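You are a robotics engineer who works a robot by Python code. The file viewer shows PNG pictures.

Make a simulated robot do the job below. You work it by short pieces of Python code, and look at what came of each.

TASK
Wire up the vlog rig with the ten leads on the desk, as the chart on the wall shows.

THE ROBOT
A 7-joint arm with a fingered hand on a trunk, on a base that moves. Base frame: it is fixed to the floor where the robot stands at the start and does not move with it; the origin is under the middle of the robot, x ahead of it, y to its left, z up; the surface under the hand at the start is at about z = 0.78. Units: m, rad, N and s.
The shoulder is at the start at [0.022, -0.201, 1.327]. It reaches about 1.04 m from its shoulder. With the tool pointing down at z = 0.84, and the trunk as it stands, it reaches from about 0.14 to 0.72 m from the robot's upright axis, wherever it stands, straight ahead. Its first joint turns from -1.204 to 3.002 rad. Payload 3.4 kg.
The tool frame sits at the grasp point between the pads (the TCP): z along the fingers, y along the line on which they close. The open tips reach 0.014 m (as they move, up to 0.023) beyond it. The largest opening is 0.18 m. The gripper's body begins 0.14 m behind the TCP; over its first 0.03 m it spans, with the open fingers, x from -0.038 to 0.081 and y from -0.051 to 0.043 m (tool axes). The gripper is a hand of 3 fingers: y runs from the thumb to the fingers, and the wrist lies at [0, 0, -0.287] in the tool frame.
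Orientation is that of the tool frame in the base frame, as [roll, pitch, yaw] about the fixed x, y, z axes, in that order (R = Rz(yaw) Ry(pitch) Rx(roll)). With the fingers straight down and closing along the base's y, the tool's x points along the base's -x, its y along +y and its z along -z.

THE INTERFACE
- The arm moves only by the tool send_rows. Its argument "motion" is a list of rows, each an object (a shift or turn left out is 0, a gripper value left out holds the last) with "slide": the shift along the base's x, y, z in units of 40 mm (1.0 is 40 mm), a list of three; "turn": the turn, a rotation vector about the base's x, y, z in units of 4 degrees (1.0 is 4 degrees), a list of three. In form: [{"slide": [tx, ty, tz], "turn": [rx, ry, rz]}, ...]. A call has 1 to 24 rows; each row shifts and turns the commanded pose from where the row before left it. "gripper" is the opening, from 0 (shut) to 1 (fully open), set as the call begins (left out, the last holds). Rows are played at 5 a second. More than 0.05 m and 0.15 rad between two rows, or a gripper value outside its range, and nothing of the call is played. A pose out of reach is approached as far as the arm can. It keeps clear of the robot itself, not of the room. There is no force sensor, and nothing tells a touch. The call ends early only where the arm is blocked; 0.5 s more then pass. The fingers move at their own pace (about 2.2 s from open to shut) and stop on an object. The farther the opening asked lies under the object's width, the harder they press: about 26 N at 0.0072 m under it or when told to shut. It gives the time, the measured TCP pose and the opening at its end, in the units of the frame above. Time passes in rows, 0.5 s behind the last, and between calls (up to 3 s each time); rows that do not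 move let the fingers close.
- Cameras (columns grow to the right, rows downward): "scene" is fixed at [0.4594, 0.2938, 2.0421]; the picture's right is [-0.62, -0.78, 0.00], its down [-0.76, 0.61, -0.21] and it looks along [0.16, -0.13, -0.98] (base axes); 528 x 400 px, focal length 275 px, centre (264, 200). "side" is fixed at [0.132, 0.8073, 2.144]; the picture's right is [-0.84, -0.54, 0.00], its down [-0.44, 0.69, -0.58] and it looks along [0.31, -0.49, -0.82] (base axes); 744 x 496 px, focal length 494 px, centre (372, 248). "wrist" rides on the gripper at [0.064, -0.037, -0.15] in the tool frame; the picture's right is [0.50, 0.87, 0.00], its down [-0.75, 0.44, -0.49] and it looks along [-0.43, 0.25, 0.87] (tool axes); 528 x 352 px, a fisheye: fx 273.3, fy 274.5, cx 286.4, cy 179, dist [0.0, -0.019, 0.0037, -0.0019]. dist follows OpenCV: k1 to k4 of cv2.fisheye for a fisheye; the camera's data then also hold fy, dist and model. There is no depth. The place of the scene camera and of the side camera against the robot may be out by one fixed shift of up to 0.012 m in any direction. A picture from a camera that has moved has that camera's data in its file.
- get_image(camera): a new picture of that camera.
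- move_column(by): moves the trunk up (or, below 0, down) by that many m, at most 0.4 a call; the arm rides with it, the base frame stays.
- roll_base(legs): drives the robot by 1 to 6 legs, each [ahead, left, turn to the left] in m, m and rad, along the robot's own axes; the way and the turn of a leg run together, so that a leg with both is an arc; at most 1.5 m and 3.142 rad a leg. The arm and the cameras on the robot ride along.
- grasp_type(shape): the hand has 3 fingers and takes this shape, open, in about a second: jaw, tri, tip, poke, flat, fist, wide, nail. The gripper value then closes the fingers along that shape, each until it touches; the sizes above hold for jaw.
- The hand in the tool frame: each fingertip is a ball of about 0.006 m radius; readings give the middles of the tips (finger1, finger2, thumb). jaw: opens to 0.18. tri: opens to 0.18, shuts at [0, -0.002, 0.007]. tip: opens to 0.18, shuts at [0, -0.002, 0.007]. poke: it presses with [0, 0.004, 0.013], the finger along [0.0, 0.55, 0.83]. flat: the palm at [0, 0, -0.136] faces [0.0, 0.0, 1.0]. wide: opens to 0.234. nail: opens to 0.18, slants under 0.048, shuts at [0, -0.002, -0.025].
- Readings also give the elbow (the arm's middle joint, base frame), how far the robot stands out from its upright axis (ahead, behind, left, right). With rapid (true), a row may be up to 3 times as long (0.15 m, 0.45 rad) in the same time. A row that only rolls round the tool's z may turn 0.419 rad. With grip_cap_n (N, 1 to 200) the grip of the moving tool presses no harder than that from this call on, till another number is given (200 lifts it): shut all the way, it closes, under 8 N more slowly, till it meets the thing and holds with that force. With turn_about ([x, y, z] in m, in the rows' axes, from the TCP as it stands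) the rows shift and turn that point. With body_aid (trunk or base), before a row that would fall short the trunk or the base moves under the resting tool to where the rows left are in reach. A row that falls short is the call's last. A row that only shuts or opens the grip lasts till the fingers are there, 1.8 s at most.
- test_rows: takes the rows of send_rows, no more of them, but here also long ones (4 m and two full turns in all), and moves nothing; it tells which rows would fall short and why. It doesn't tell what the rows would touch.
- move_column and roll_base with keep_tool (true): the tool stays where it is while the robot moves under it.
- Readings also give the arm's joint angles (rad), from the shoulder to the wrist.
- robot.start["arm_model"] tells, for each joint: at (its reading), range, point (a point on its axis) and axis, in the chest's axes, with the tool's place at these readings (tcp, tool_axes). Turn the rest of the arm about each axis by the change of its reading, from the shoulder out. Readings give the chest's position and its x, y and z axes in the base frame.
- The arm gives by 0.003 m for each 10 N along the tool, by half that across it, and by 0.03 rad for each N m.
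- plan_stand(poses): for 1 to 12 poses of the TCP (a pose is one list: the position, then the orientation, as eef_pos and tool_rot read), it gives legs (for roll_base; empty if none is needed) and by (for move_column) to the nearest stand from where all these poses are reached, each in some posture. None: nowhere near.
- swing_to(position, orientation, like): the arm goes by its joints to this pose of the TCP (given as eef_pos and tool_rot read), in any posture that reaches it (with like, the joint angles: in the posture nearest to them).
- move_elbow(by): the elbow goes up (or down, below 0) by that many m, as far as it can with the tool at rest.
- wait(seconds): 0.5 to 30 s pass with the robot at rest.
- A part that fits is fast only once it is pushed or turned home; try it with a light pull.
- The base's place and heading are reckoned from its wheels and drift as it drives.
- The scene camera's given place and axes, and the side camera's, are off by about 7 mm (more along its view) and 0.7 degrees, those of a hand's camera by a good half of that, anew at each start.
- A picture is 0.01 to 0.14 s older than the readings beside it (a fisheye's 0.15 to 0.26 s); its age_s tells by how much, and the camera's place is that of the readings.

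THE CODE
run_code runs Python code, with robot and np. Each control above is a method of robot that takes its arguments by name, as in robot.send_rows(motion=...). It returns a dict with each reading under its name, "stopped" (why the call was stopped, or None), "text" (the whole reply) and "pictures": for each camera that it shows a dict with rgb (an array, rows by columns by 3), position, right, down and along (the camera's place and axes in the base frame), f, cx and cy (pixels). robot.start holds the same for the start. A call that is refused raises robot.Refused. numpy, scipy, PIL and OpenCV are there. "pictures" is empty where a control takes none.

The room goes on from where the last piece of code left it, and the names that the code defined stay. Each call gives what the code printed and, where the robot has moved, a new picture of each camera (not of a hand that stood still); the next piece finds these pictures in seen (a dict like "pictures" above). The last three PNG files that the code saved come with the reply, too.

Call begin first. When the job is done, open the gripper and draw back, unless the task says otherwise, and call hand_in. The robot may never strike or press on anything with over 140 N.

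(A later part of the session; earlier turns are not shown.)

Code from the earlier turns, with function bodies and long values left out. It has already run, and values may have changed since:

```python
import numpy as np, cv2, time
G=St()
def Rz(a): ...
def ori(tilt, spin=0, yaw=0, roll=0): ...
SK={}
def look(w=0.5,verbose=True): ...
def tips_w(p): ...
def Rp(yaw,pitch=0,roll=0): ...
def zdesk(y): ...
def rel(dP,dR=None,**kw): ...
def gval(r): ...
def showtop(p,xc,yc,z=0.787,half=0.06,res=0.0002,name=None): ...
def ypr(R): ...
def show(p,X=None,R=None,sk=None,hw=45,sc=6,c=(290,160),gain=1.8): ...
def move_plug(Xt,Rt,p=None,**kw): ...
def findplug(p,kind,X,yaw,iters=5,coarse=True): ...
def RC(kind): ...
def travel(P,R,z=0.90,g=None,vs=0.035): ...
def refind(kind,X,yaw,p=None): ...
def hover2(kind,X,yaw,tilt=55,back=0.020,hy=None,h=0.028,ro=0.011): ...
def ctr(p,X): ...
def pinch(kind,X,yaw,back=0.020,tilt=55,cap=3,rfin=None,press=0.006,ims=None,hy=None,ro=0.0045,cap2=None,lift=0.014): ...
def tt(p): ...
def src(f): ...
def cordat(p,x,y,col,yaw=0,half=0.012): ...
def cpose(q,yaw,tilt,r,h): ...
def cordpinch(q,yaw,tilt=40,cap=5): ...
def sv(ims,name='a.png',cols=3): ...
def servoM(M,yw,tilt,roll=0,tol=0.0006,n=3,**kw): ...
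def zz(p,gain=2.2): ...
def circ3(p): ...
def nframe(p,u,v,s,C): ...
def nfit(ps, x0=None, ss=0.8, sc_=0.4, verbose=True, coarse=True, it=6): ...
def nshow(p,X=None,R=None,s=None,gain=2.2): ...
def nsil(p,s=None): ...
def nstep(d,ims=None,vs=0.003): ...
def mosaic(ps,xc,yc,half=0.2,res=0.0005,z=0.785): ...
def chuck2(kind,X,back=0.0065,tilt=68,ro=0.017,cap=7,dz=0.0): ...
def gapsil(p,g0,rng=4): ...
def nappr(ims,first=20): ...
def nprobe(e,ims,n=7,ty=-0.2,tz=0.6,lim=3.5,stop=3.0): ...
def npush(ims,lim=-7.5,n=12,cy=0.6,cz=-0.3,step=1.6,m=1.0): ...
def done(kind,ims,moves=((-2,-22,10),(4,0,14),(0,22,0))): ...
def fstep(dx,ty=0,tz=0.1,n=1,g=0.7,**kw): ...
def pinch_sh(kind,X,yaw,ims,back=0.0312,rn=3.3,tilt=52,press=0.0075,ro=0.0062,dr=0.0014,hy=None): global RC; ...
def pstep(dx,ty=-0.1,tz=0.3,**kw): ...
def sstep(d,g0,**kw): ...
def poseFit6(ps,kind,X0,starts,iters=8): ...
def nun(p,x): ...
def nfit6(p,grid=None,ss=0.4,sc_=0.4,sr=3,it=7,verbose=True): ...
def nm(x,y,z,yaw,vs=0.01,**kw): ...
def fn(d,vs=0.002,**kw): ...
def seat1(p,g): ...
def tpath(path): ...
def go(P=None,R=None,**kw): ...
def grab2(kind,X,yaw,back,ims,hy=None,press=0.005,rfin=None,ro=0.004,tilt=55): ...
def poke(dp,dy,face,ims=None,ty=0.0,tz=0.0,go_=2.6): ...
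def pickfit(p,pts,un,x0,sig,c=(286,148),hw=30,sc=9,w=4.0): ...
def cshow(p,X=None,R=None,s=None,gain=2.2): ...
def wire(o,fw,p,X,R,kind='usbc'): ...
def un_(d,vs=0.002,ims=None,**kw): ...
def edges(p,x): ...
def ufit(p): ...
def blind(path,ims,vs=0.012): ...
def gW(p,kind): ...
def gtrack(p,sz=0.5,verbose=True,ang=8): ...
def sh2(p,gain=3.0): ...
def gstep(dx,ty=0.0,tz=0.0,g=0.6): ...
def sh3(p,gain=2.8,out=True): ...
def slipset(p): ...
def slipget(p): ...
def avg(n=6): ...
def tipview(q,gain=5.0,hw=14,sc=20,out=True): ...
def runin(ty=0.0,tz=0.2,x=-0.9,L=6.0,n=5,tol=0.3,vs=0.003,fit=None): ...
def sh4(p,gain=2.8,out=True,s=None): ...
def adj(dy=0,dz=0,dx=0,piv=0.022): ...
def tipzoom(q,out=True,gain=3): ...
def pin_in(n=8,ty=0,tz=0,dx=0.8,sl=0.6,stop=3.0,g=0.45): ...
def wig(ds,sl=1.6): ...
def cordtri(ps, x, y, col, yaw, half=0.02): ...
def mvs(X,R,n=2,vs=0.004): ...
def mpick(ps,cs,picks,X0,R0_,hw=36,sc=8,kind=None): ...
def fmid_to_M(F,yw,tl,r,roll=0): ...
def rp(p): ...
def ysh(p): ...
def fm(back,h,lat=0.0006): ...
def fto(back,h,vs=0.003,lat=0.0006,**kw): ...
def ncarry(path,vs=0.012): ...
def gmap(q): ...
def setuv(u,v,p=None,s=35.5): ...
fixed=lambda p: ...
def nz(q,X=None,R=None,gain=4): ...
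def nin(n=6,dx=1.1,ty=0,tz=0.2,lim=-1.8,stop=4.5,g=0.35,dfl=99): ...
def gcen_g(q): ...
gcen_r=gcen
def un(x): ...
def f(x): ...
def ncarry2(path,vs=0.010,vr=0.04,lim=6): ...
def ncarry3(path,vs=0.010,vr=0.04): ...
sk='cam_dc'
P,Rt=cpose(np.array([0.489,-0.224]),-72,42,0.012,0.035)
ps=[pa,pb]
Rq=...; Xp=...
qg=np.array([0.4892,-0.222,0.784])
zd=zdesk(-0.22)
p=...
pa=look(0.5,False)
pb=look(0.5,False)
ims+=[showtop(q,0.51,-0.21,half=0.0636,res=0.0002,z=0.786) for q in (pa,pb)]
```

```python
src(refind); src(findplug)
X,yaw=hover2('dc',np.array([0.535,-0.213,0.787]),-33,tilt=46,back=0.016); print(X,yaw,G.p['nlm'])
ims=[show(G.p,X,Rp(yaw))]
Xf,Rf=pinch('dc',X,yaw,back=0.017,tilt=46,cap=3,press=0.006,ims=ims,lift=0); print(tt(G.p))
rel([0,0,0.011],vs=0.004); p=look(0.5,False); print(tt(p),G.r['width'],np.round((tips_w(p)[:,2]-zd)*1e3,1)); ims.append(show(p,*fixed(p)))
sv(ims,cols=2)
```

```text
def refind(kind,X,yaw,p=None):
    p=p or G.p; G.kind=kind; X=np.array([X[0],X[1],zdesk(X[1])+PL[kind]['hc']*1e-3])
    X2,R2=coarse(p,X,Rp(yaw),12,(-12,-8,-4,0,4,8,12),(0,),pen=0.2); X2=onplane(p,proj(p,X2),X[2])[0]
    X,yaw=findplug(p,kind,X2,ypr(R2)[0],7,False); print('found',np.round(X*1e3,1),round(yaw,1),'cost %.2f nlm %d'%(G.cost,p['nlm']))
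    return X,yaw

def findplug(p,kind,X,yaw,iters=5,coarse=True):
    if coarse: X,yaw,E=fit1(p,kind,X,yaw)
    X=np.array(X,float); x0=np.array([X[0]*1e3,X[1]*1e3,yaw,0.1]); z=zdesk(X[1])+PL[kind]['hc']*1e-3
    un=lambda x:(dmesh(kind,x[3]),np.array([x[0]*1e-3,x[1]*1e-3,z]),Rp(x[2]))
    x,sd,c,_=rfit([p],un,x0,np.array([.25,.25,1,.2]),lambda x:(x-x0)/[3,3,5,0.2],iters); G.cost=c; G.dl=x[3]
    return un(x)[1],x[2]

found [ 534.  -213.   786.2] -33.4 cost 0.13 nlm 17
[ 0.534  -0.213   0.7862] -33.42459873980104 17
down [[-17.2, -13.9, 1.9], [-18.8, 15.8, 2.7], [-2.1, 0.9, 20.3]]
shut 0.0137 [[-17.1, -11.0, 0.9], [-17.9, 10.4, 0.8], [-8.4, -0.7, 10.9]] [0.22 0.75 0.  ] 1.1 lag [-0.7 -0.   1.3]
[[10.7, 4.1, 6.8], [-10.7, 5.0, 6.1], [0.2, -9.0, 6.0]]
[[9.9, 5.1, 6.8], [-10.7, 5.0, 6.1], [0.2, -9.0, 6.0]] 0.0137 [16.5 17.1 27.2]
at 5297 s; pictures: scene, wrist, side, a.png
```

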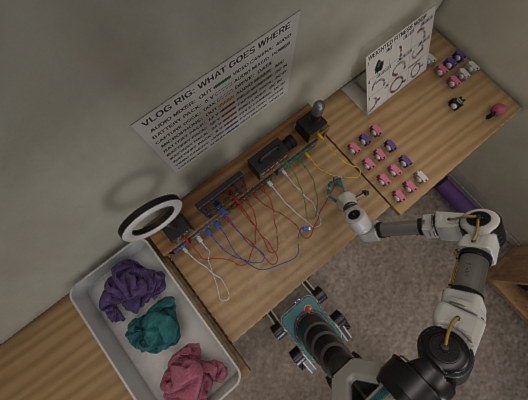

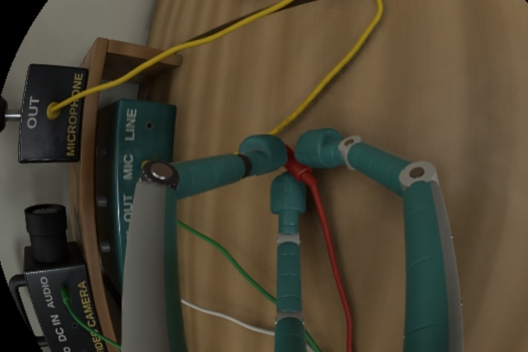

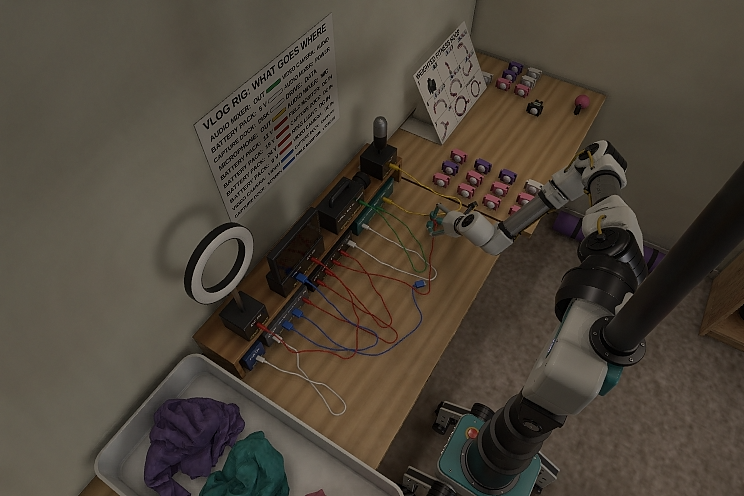

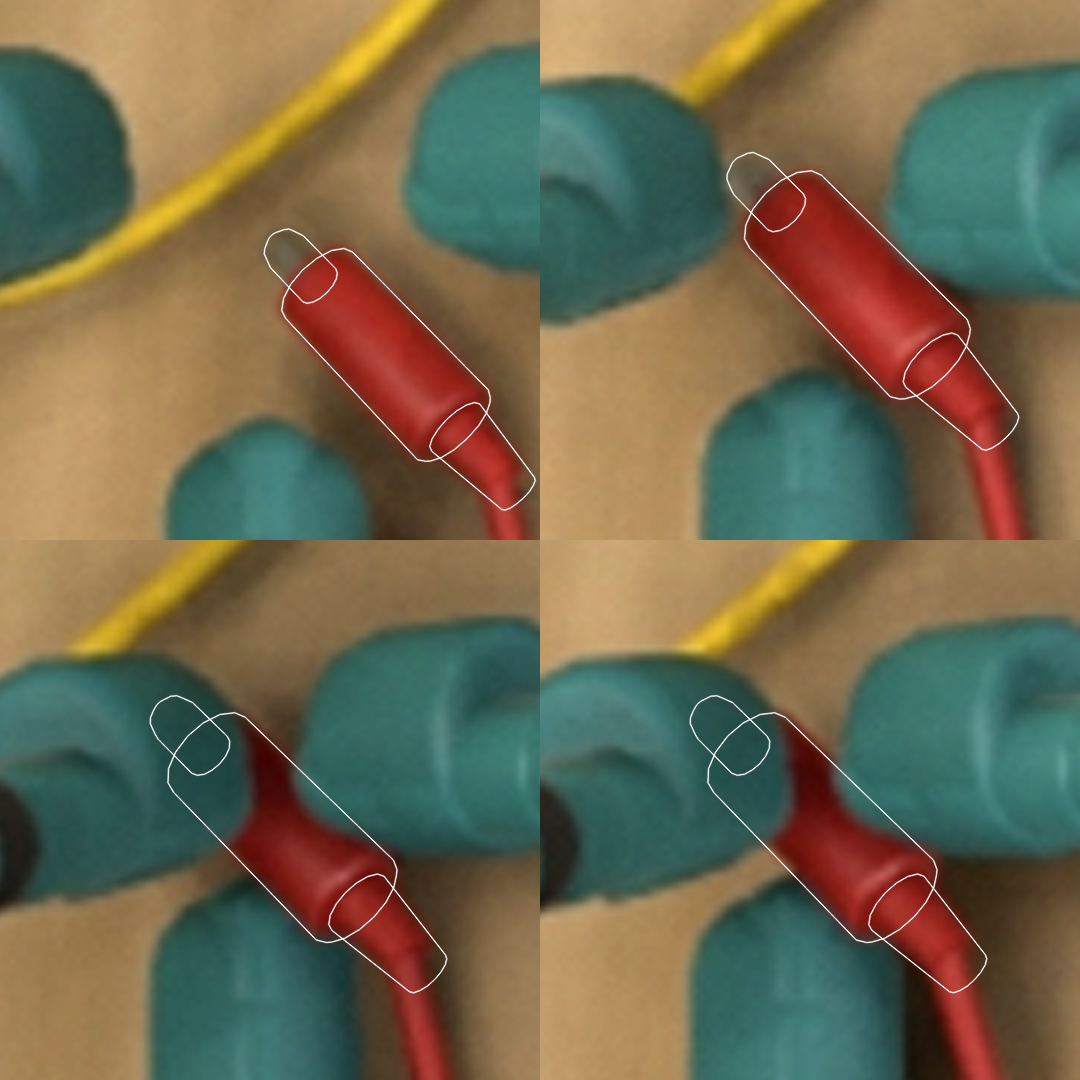

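```python
q1=cordtri([pb,G.p],0.524,-0.249,'yellow',45,0.012)
ims=[]
for q_ in [(0.538,-0.230,zd+0.018,-43),(0.541,-0.250,zd+0.018,-52),(0.5412,-0.2598,zd+0.016,-56)]:
    move_plug(np.array(q_[:3]),Rp(q_[3]),vs=0.006,vr=0.04); p=look(0.5,False); X,R=fixed(p); ims.append(show(p,X,R,gain=2.2,c=(296,164),hw=40,sc=6))
    print(np.round(X*1e3,1),np.round(ypr(R),1),tt(p),G.r['width'],p['nlm'])
    if G.r['width']<0.009: break
ims.append(showtop(p,0.53,-0.24,half=0.048,res=0.0002,z=0.784))
sv(ims,cols=4)
```

```text
cord [ 521.3 -246.3  790. ] h 9.1 mis 0.01
[ 538.  -229.9  797.9] [-42.9   0.1  -0.1] [[9.9, 5.1, 6.8], [-10.7, 5.0, 6.1], [0.2, -9.0, 6.0]] 0.0137 7
[ 541.4 -251.7  797.8] [-52.1   0.2  -0.3] [[9.9, 5.1, 6.8], [-10.7, 5.0, 6.1], [0.2, -9.0, 6.0]] 0.0137 8
[ 541.1 -259.   797.5] [-56.1  -0.2   0.2] [[9.9, 5.1, 6.8], [-10.7, 5.0, 6.1], [0.2, -9.0, 6.0]] 0.0137 8
at 5302 s; pictures: scene, wrist, side, a.png
```

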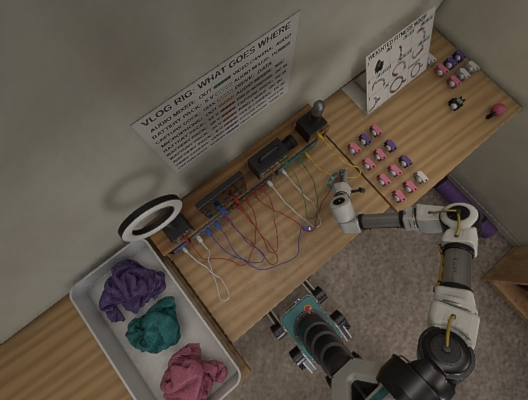

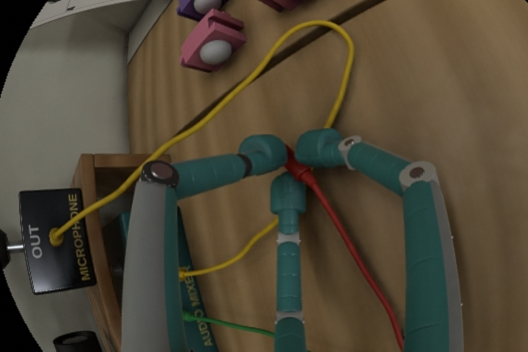

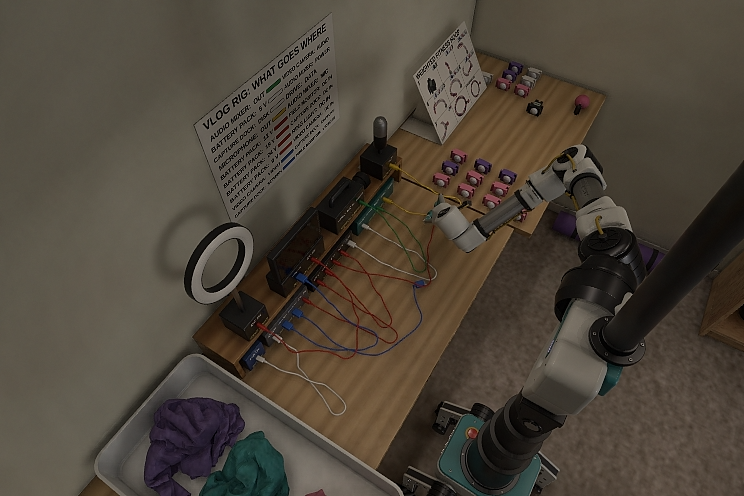

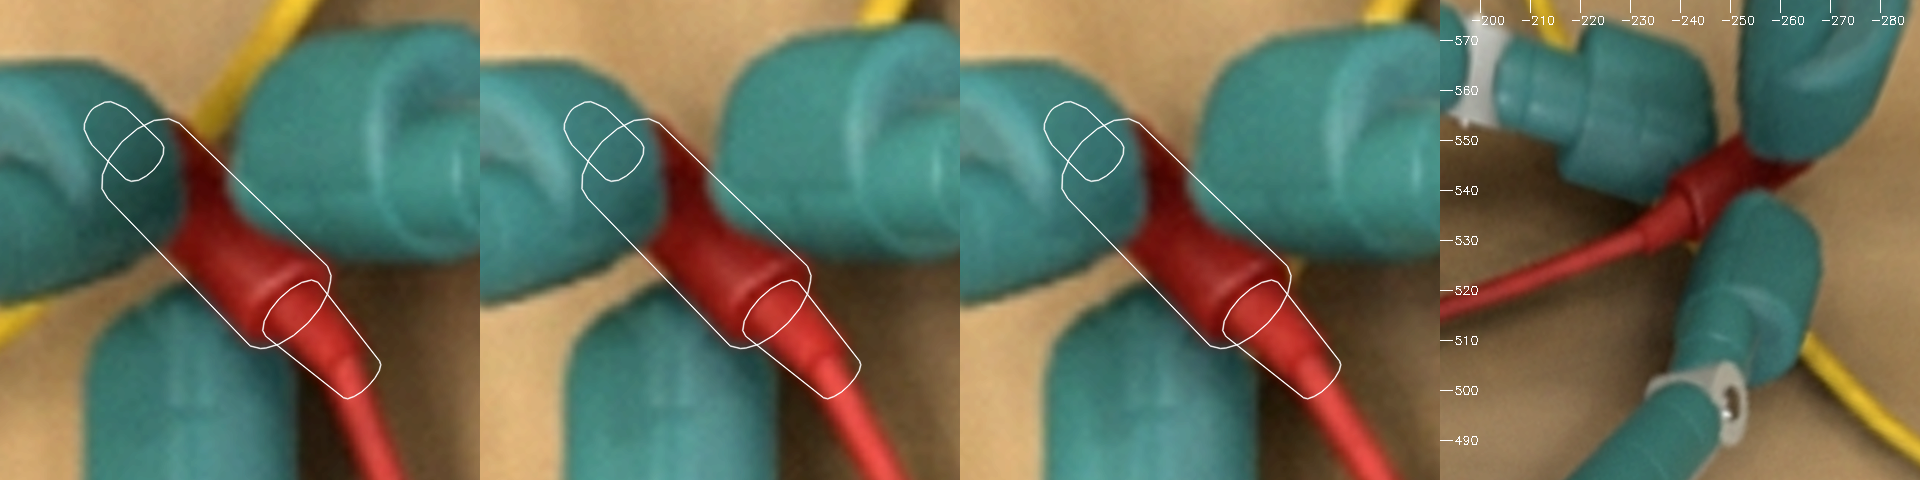

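```python
p=mvs([0.5408,-0.2595,zd+0.0095],Rp(-56,-5),n=2,vs=0.003); Xl,Rl=fixed(p); print(np.round((tips_w(p)[:,2]-zd)*1e3,1))
rel([0,0,0.0005],gripper=gval(RC('dc')+0.004),hold=3,grip_cap_n=3); p0=look(0.5,False)
rel([-0.001,0.002,0.016],vs=0.006,grip_cap_n=200,gripper=gval(0.026)); pa=look(0.5,False)
a_=Rp(-56)[:,0]; Rc=ori(62,90,-40); rel(-a_*0.008+Rp(-56)[:,1]*-0.008+[0,0,0.008],Rc@pa['Rt'].T,vs=0.008,vr=0.05); pb=look(0.5,False)
Rc=ori(63,90,-53); rel(Rp(-56)[:,1]*0.006-a_*0.006+[0,0,-0.004],Rc@pb['Rt'].T,vs=0.008,vr=0.05); pc=look(0.5,False); ps=[pa,pb,pc]; print([q['nlm'] for q in ps])
Xp,Rq=poseFit6(ps,'dc',np.array([Xl[0],Xl[1],zd+0.006]),[(dx,dy,0,yy,pp_) for dx in (-6,-3,0,3,6) for dy in (-6,-3,0,3,6) for yy in (-62,-56,-50) for pp_ in (-11,)])
sv([show(q,Xp,Rq,c=ctr(q,Xp-Rq[:,0]*0.018),hw=30,sc=8,gain=2.2) for q in [p0]+ps],cols=4)
```

```text
[ 540.7 -259.4  791.7] [-56.1  -4.9   0.1] [[9.9, 5.1, 6.8], [-10.7, 5.0, 6.1], [0.2, -9.0, 6.0]]
[ 541.1 -259.8  789.9] [-56.1  -4.9   0.1] [[9.9, 5.1, 6.8], [-10.7, 5.0, 6.1], [0.2, -9.0, 6.0]]
[10.7 11.3 20.6]
[8, 12, 9]
front [ 540.6 -259.4  785.4] h 4.5 ypr [-60.2 -10.7   7. ] dl 0.08 cost 0.14
at 5313 s; pictures: scene, wrist, side, a.png
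```

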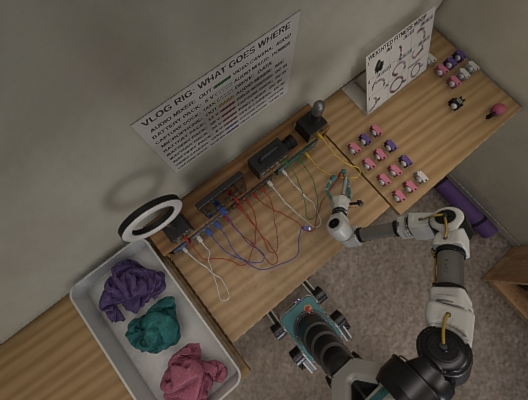

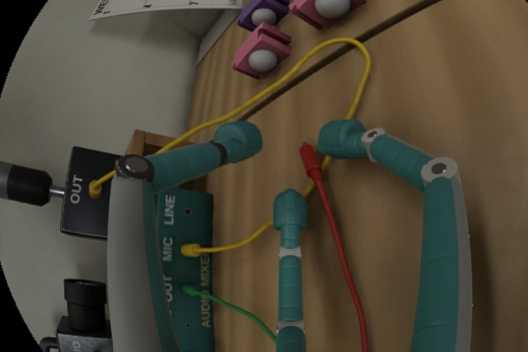

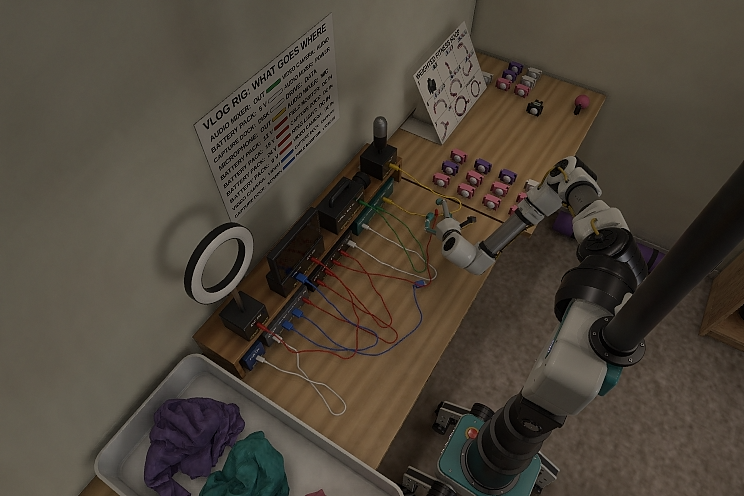

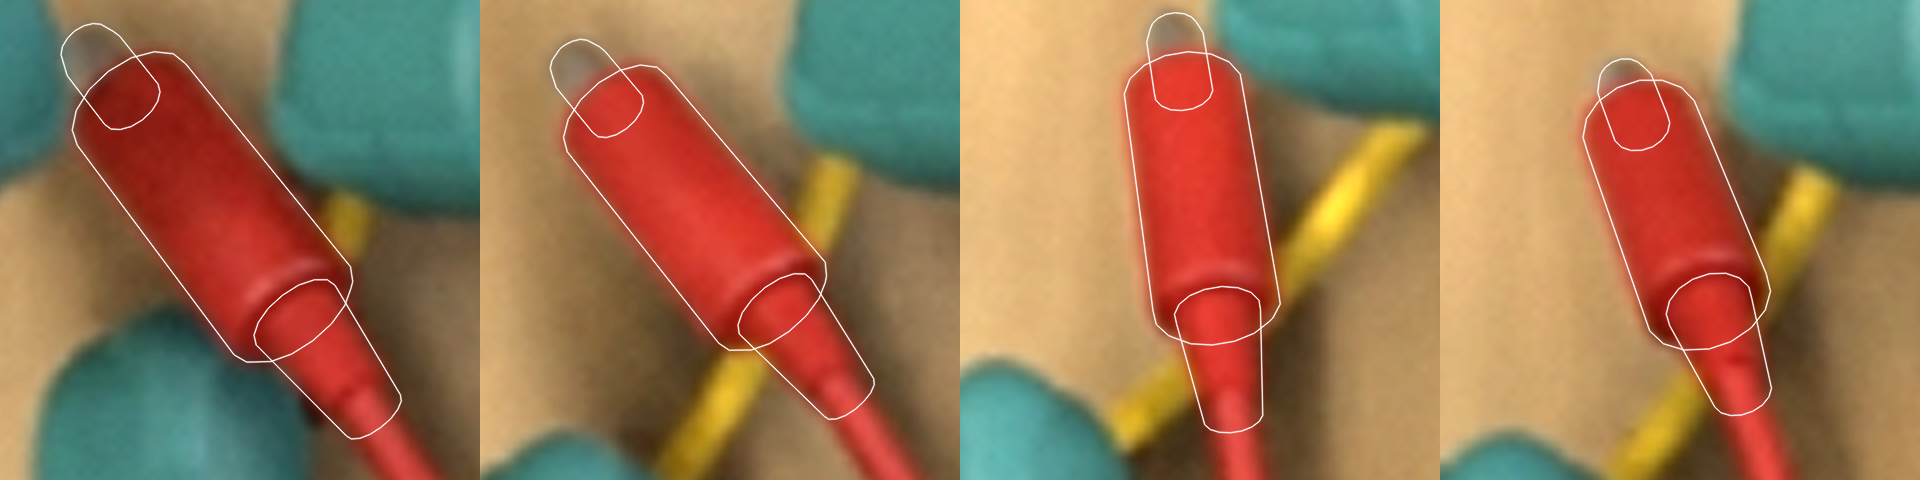

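```python
yw=-57; tl=63; r_=0.0125; zd=zdesk(-0.24)
p=servoM(fmid_to_M(fm(0.0345,0.019),yw,tl,r_),yw,tl,gripper=gval(r_),vs=0.005,vr=0.04); print(G.r['joint angles'],p['nlm']); rp(p)
ims=[show(p,Xp,Rq,c=(286,150),hw=30,sc=8,gain=2.2)]
for h in (0.0135,0.0085,0.0068):
    p=fto(0.0338,h); ims.append(show(p,Xp,Rq,c=(286,150),hw=30,sc=8,gain=2.2))
sv(ims,cols=4)
```

```text
[0.836, 1.016, -1.833, 1.719, -0.044, -1.557, -0.707] 8
[[-35.2, -8.7, 10.0], [-35.8, 12.9, 6.6], [-29.7, 4.7, 26.5]] [19.7 19.1 36.4] [[10.9, 5.8, 6.8], [-11.0, 6.2, 7.5], [-0.0, -13.3, 7.6]] 0.0117
[[-34.3, -10.1, 4.4], [-34.9, 11.6, 0.9], [-28.8, 3.4, 20.9]] [13.9 13.3 30.6] [[10.9, 5.8, 6.8], [-11.0, 6.2, 7.5], [0.0, -13.3, 7.6]] 0.0117
[[-34.5, -10.1, -1.1], [-35.1, 11.6, -4.5], [-29.0, 3.4, 15.4]] [ 8.6  8.  25.3] [[10.9, 5.8, 6.8], [-11.0, 6.2, 7.5], [-0.0, -13.3, 7.6]] 0.0117
[[-32.3, -10.9, -2.2], [-32.9, 10.8, -5.6], [-26.8, 2.6, 14.3]] [ 7.   6.4 23.7] [[10.9, 5.8, 6.8], [-11.0, 6.2, 7.5], [0.0, -13.3, 7.6]] 0.0117
at 5318 s; pictures: scene, wrist, side, a.png
```

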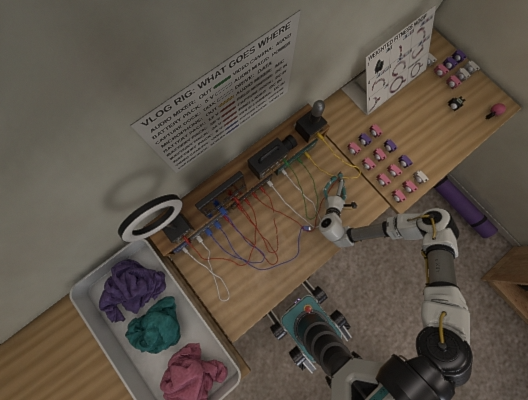

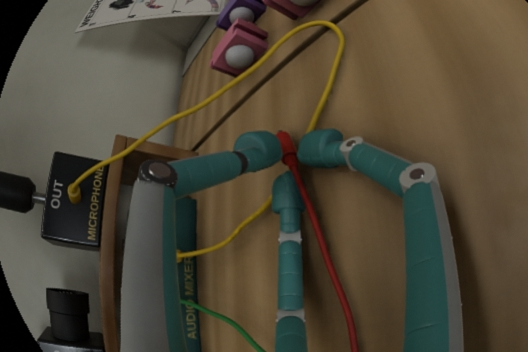

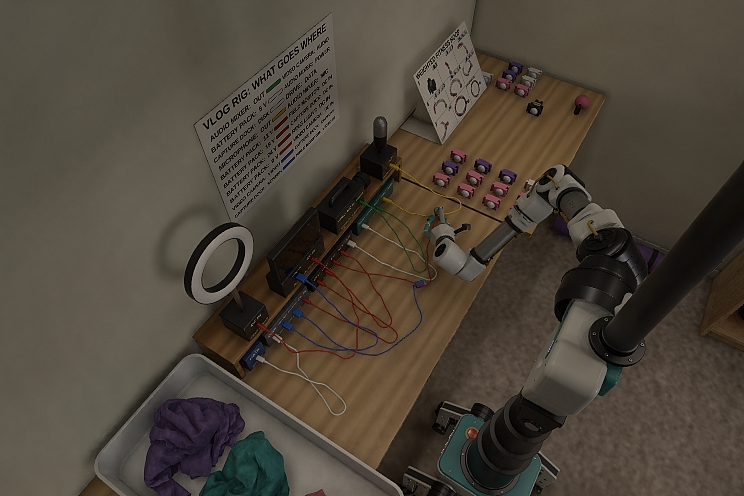

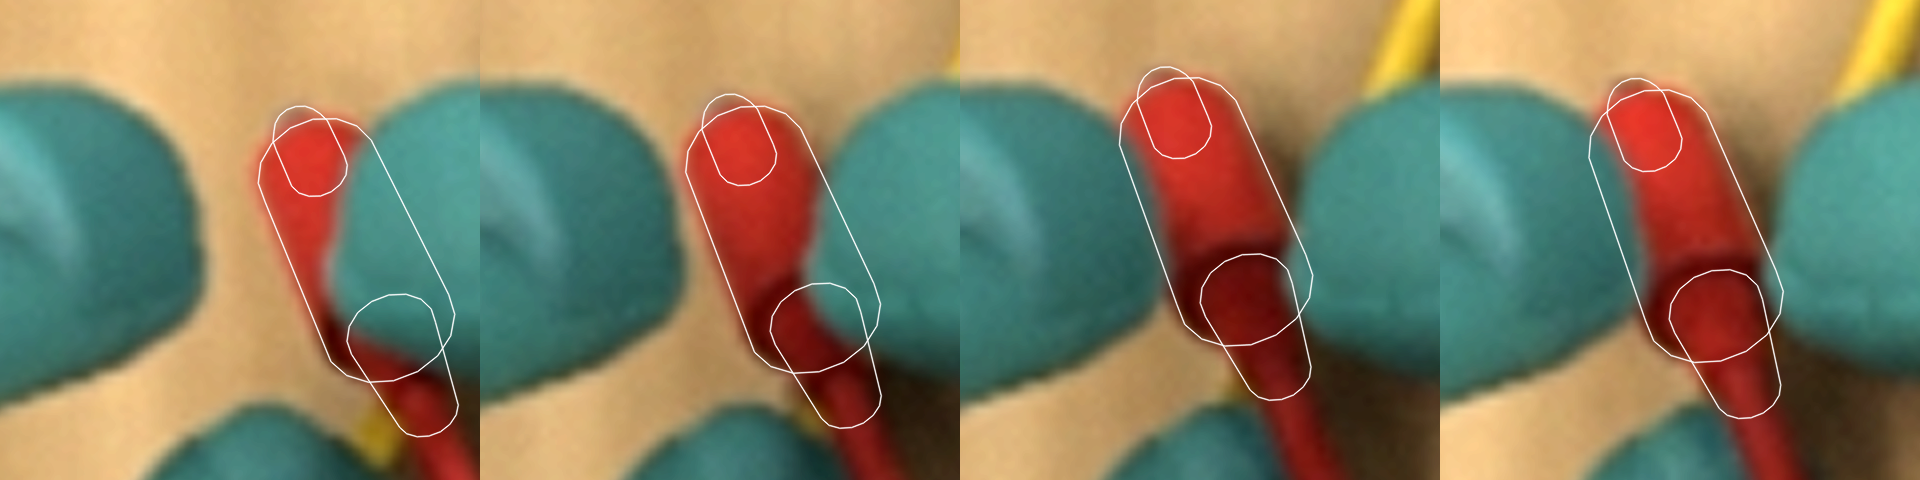

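```python
a3=ypr(Rq); Rq=Rp(a3[0],a3[1])
for k in range(3):
    p=fto(0.0342,0.0066)
    if -35.0<((tips_w(p)[:2].mean(0)-Xp)@Rq[:,0])*1e3<-33.3: break
ims=[show(p,Xp,Rq,c=(286,150),hw=30,sc=8,gain=2.2)]
rel([0,0,-0.0018],gripper=gval(0.0072),grip_cap_n=4,hold=4); p=look(0.5,False); rp(p); ims.append(show(p,Xp,Rq,c=(286,150),hw=30,sc=8,gain=2.2))
rel([0,0,0],gripper=0,grip_cap_n=5,hold=4); p=look(0.5,False); rp(p); ims.append(show(p,Xp,Rq,c=(286,150),hw=30,sc=8,gain=2.2))
rel([0,0,0.015],vs=0.004); p=look(0.5,False); rp(p); ims.append(show(p,None,None,c=(286,150),hw=30,sc=8,gain=2.2))
sv(ims,cols=4)
```

```text
[[-32.3, -10.5, -3.5], [-32.9, 11.4, -4.3], [-26.8, 0.9, 14.5]] [ 7.   6.4 23.7] [[10.9, 5.8, 6.8], [-11.0, 6.2, 7.5], [0.0, -13.3, 7.6]] 0.0117
[[-33.3, -10.9, -3.4], [-33.8, 11.0, -4.1], [-27.7, 0.4, 14.7]] [ 7.3  6.7 24. ] [[10.9, 5.8, 6.8], [-11.0, 6.2, 7.5], [0.0, -13.3, 7.6]] 0.0117
[[-31.1, -6.7, -3.4], [-31.7, 8.0, -3.3], [-30.4, 0.6, 7.2]] [ 6.9  7.2 17.2] [[7.4, 3.9, 8.4], [-7.3, 3.6, 8.5], [0.2, -6.6, 6.5]] 0.0001
[[-31.0, -6.7, -3.4], [-31.6, 8.0, -3.2], [-30.3, 0.6, 7.2]] [ 6.9  7.2 17.2] [[7.4, 3.9, 8.4], [-7.3, 3.6, 8.5], [0.2, -6.6, 6.5]] 0.0003
[[-33.4, -6.7, 11.8], [-34.0, 8.0, 11.9], [-32.6, 0.6, 22.3]] [22.2 22.5 32.5] [[7.4, 3.9, 8.4], [-7.3, 3.6, 8.5], [0.2, -6.6, 6.5]] 0.0006
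at 5325 s; pictures: scene, wrist, side, a.png
```

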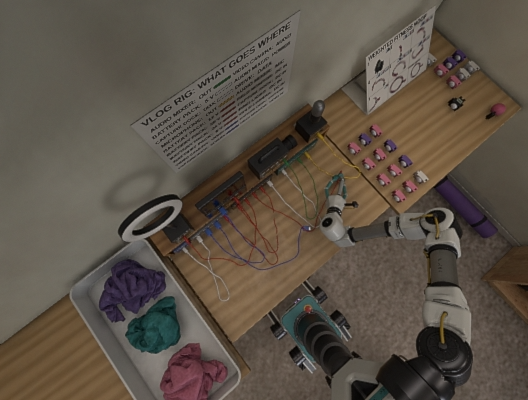

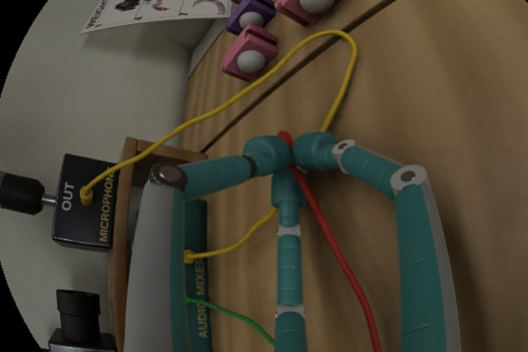

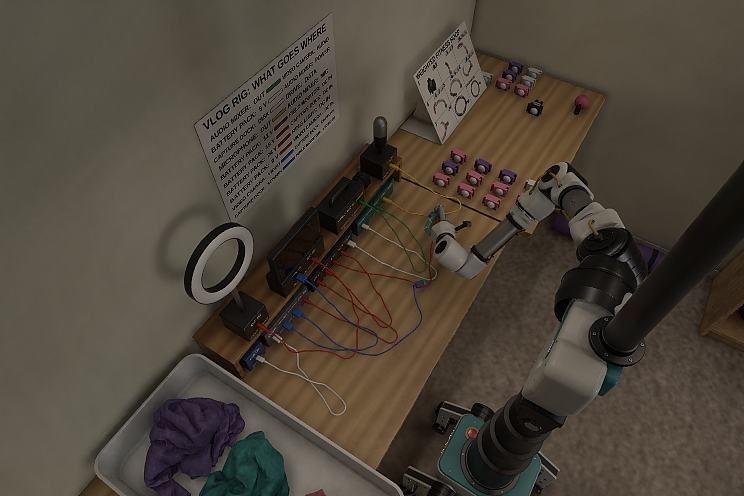

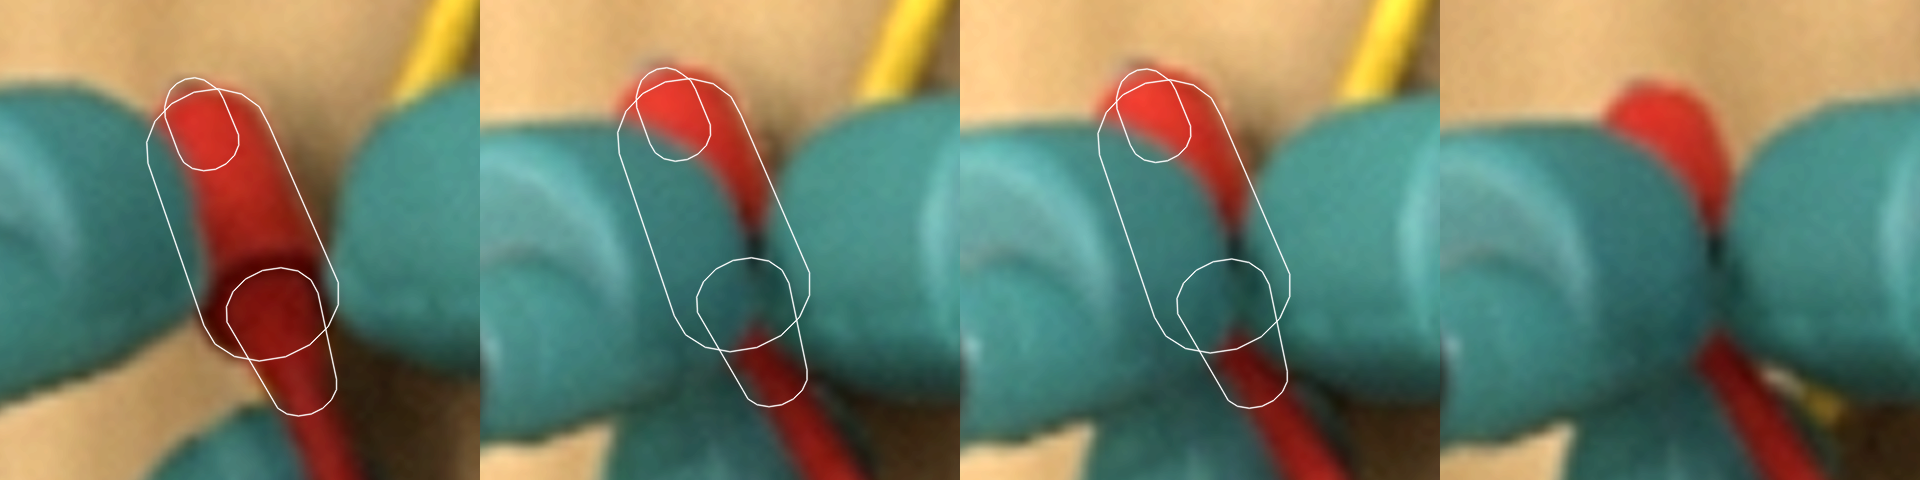

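```python
q=avg(5); G.Cn=None; print(circ3(q)); ims=[show(q,None,None,c=(284,146),hw=22,sc=14,gain=2.6)]
for s_ in (31,33):
    G.sn=s_; G.xn=np.array([0,14,s_,0,0,0.08]); X,R=nfit(q,coarse=False); X,R=nfit(q,coarse=False); print(np.round(X*1e3,1),np.round(ypr(R),1))
    ims.append(show(q,X,R,c=(284,146),hw=22,sc=14,gain=2.6))
sv(ims)
```

```text
(array([0.0001, 0.0011, 0.0079]), np.float64(0.007832178247477123))
nfit [ 2.79 14.03 31.02 -0.09 -0.15  0.07] sd [0.8  0.75 0.62 0.33 0.33 0.05] c 0.21
nfit [ 3.04 13.95 30.91 -0.16 -0.17  0.07] sd [0.64 0.68 0.62 0.31 0.3  0.05] c 0.20
[ 540.8 -259.6  799. ] [-60.2 -13.   -0.6]
nfit [ 1.78 12.53 32.85 -0.22 -0.16  0.06] sd [0.67 0.63 0.55 0.33 0.33 0.05] c 0.21
nfit [ 2.09 12.83 32.55 -0.27 -0.08  0.07] sd [0.73 0.62 0.57 0.34 0.33 0.05] c 0.21
[ 542.  -260.5  798. ] [-59.3 -14.1  -0.4]
at 5326 s; pictures: scene, wrist, side, a.png
```

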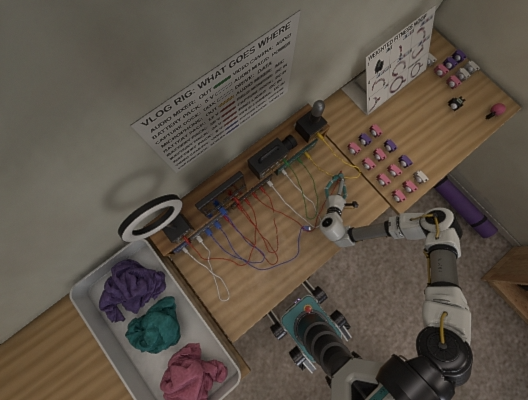

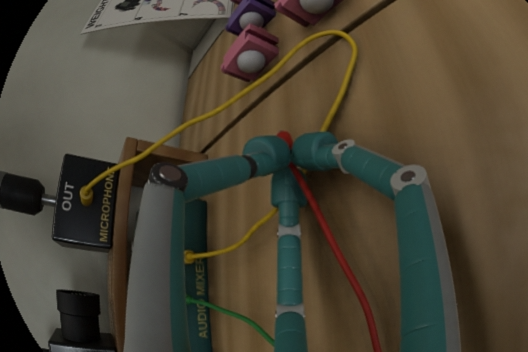

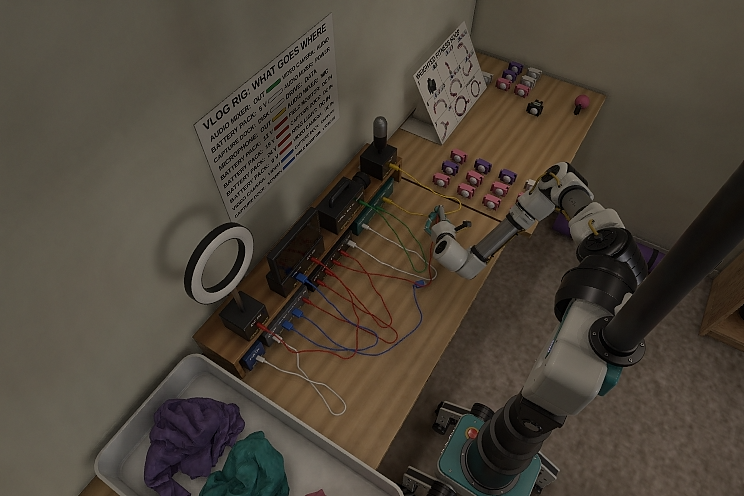

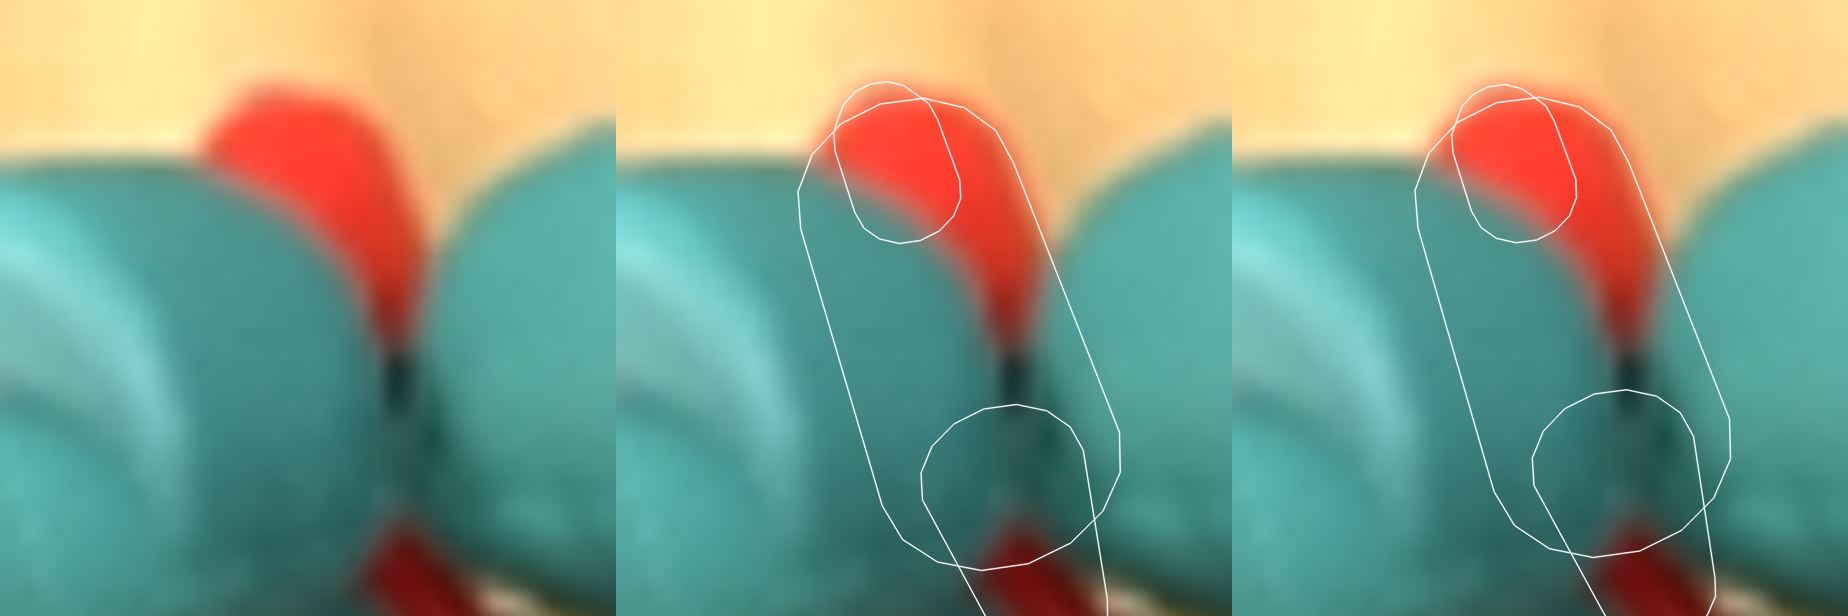

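```python
G.sn=31.8; G.xn=np.array([2.5,13.4,31.8,0,0,0.08]); X,R=nfit(q,coarse=False); ims=[]
path=[(0.535,-0.24,0.83,-57,-12),(0.52,-0.19,0.87,-45,-6),(0.52,-0.11,0.90,-28,-2),(0.53,-0.03,0.915,-12,0)]
print(tpath(path+[(0.55,0.02,0.925,-2,0)]))
p=ncarry2(path,vs=0.011)
sv(ims,cols=4)
```

```text
nfit [ 2.56 13.6  31.53 -0.14 -0.09  0.07] sd [0.73 0.68 0.61 0.33 0.31 0.05] c 0.21
every row is in reach
[ 535. -240.  830.] [-57.  -12.3] [ 2.6 13.3 31.8] c 0.22 [285.6 137.1 103. ] [[7.4, 3.9, 8.4], [-7.3, 3.6, 8.5], [0.2, -6.6, 6.5]] 0.0006 [-0.103, -1.62, -0.738] 13
[ 518. -191.  871.] [-44.3  -6.1] [ 2.1 13.1 31.8] c 0.24 [285.6 137.3  92.3] [[7.4, 3.9, 8.4], [-7.3, 3.6, 8.5], [0.1, -6.2, 7.1]] 0.0006 [-0.374, -1.679, -0.759] 23
[ 521. -109.  897.] [-28.1  -2.5] [ 2.3 12.6 31.7] c 0.42 [285.7 137.9  80.6] [[7.4, 3.9, 8.4], [-7.3, 3.6, 8.5], [0.1, -6.2, 7.1]] 0.0006 [-0.665, -1.602, -0.806] 17
[529. -30. 915.] [-11.8   0.3] [ 1.9 12.9 31.8] c 0.22 [285.8 137.8  97.3] [[7.4, 3.9, 8.4], [-7.3, 3.6, 8.5], [0.1, -6.2, 7.1]] 0.0006 [-0.885, -1.45, -0.843] 25
at 5335 s; pictures: scene, wrist, side, a.png
```

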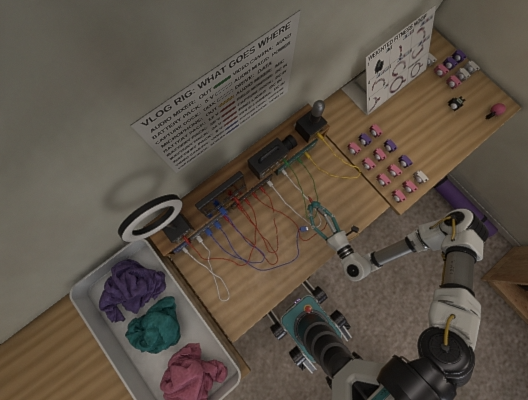

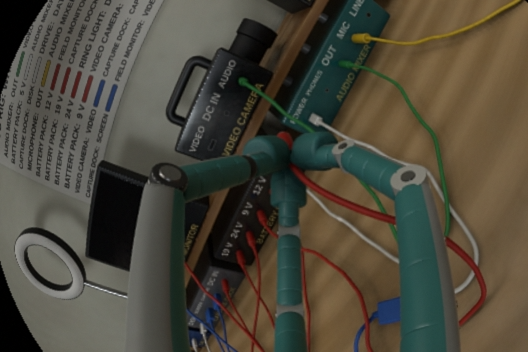

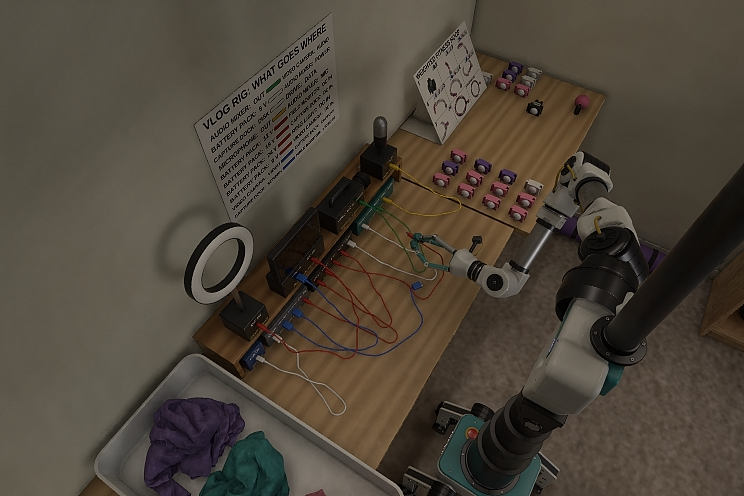

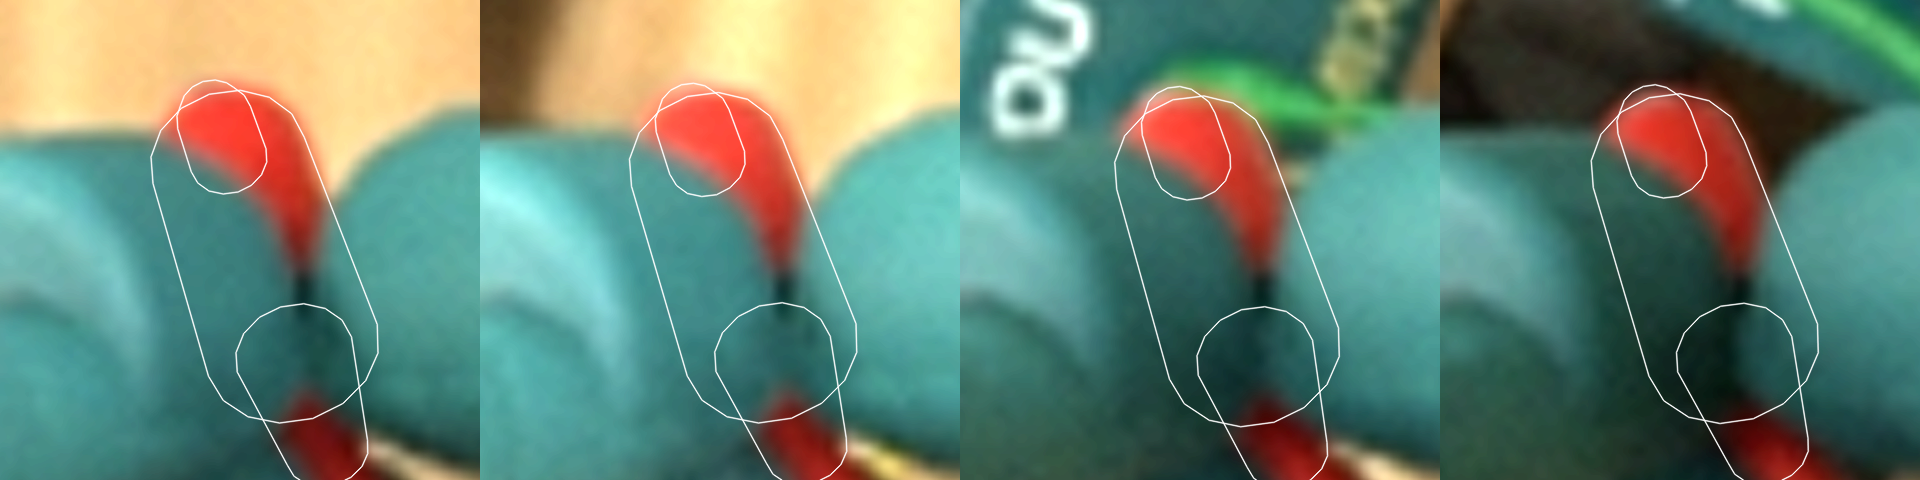

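```python
ims=[]; S_=SK[sk]; print(S_)
p=ncarry2([(0.55,0.025,0.925,-3,0),(0.60,0.025,0.931,0.5,0),(0.65,0.01,0.931,0.5,0),(S_[0]-0.0094-0.025,S_[1],S_[2],0.5,0)],vs=0.010)
q=avg(5); X,R=fixed(q); ims+=[show(q,X,R,sk,c=(282,132),hw=20,sc=12,gain=3.5)]
sv(ims,cols=4)
```

```text
[0.7217 0.0027 0.9311]
[551.  26. 926.] [-2.8 -0.2] [ 1.7 12.7 31.8] c 0.46 [285.8 138.   91.1] [[7.4, 3.9, 8.4], [-7.3, 3.6, 8.5], [0.1, -6.2, 7.1]] 0.0006 [-0.932, -1.304, -0.88] 24
[599.  24. 930.] [ 0.2 -1.7] [ 1.8 11.2 31.8] c 0.24 [286.4 137.9  98.9] [[7.4, 3.9, 8.4], [-7.3, 3.6, 8.5], [0.1, -6.2, 7.1]] 0.0006 [-0.916, -1.138, -0.836] 26
[651.  10. 932.] [-0.3  2.1] [ 2.7 13.3 31.7] c 0.47 [286.1 137.9  97.3] [[7.4, 3.9, 8.4], [-7.3, 3.6, 8.5], [0.1, -6.2, 7.1]] 0.0006 [-0.915, -1.052, -0.763] 29
[687.   3. 930.] [ 1.2 -0.7] [ 2.2 12.4 31.8] c 0.28 [286.  137.1 115.4] [[7.4, 3.9, 8.4], [-7.3, 3.6, 8.5], [0.1, -6.2, 7.1]] 0.0007 [-0.878, -0.927, -0.757] 30
at 5345 s; pictures: scene, wrist, side, a.png
```

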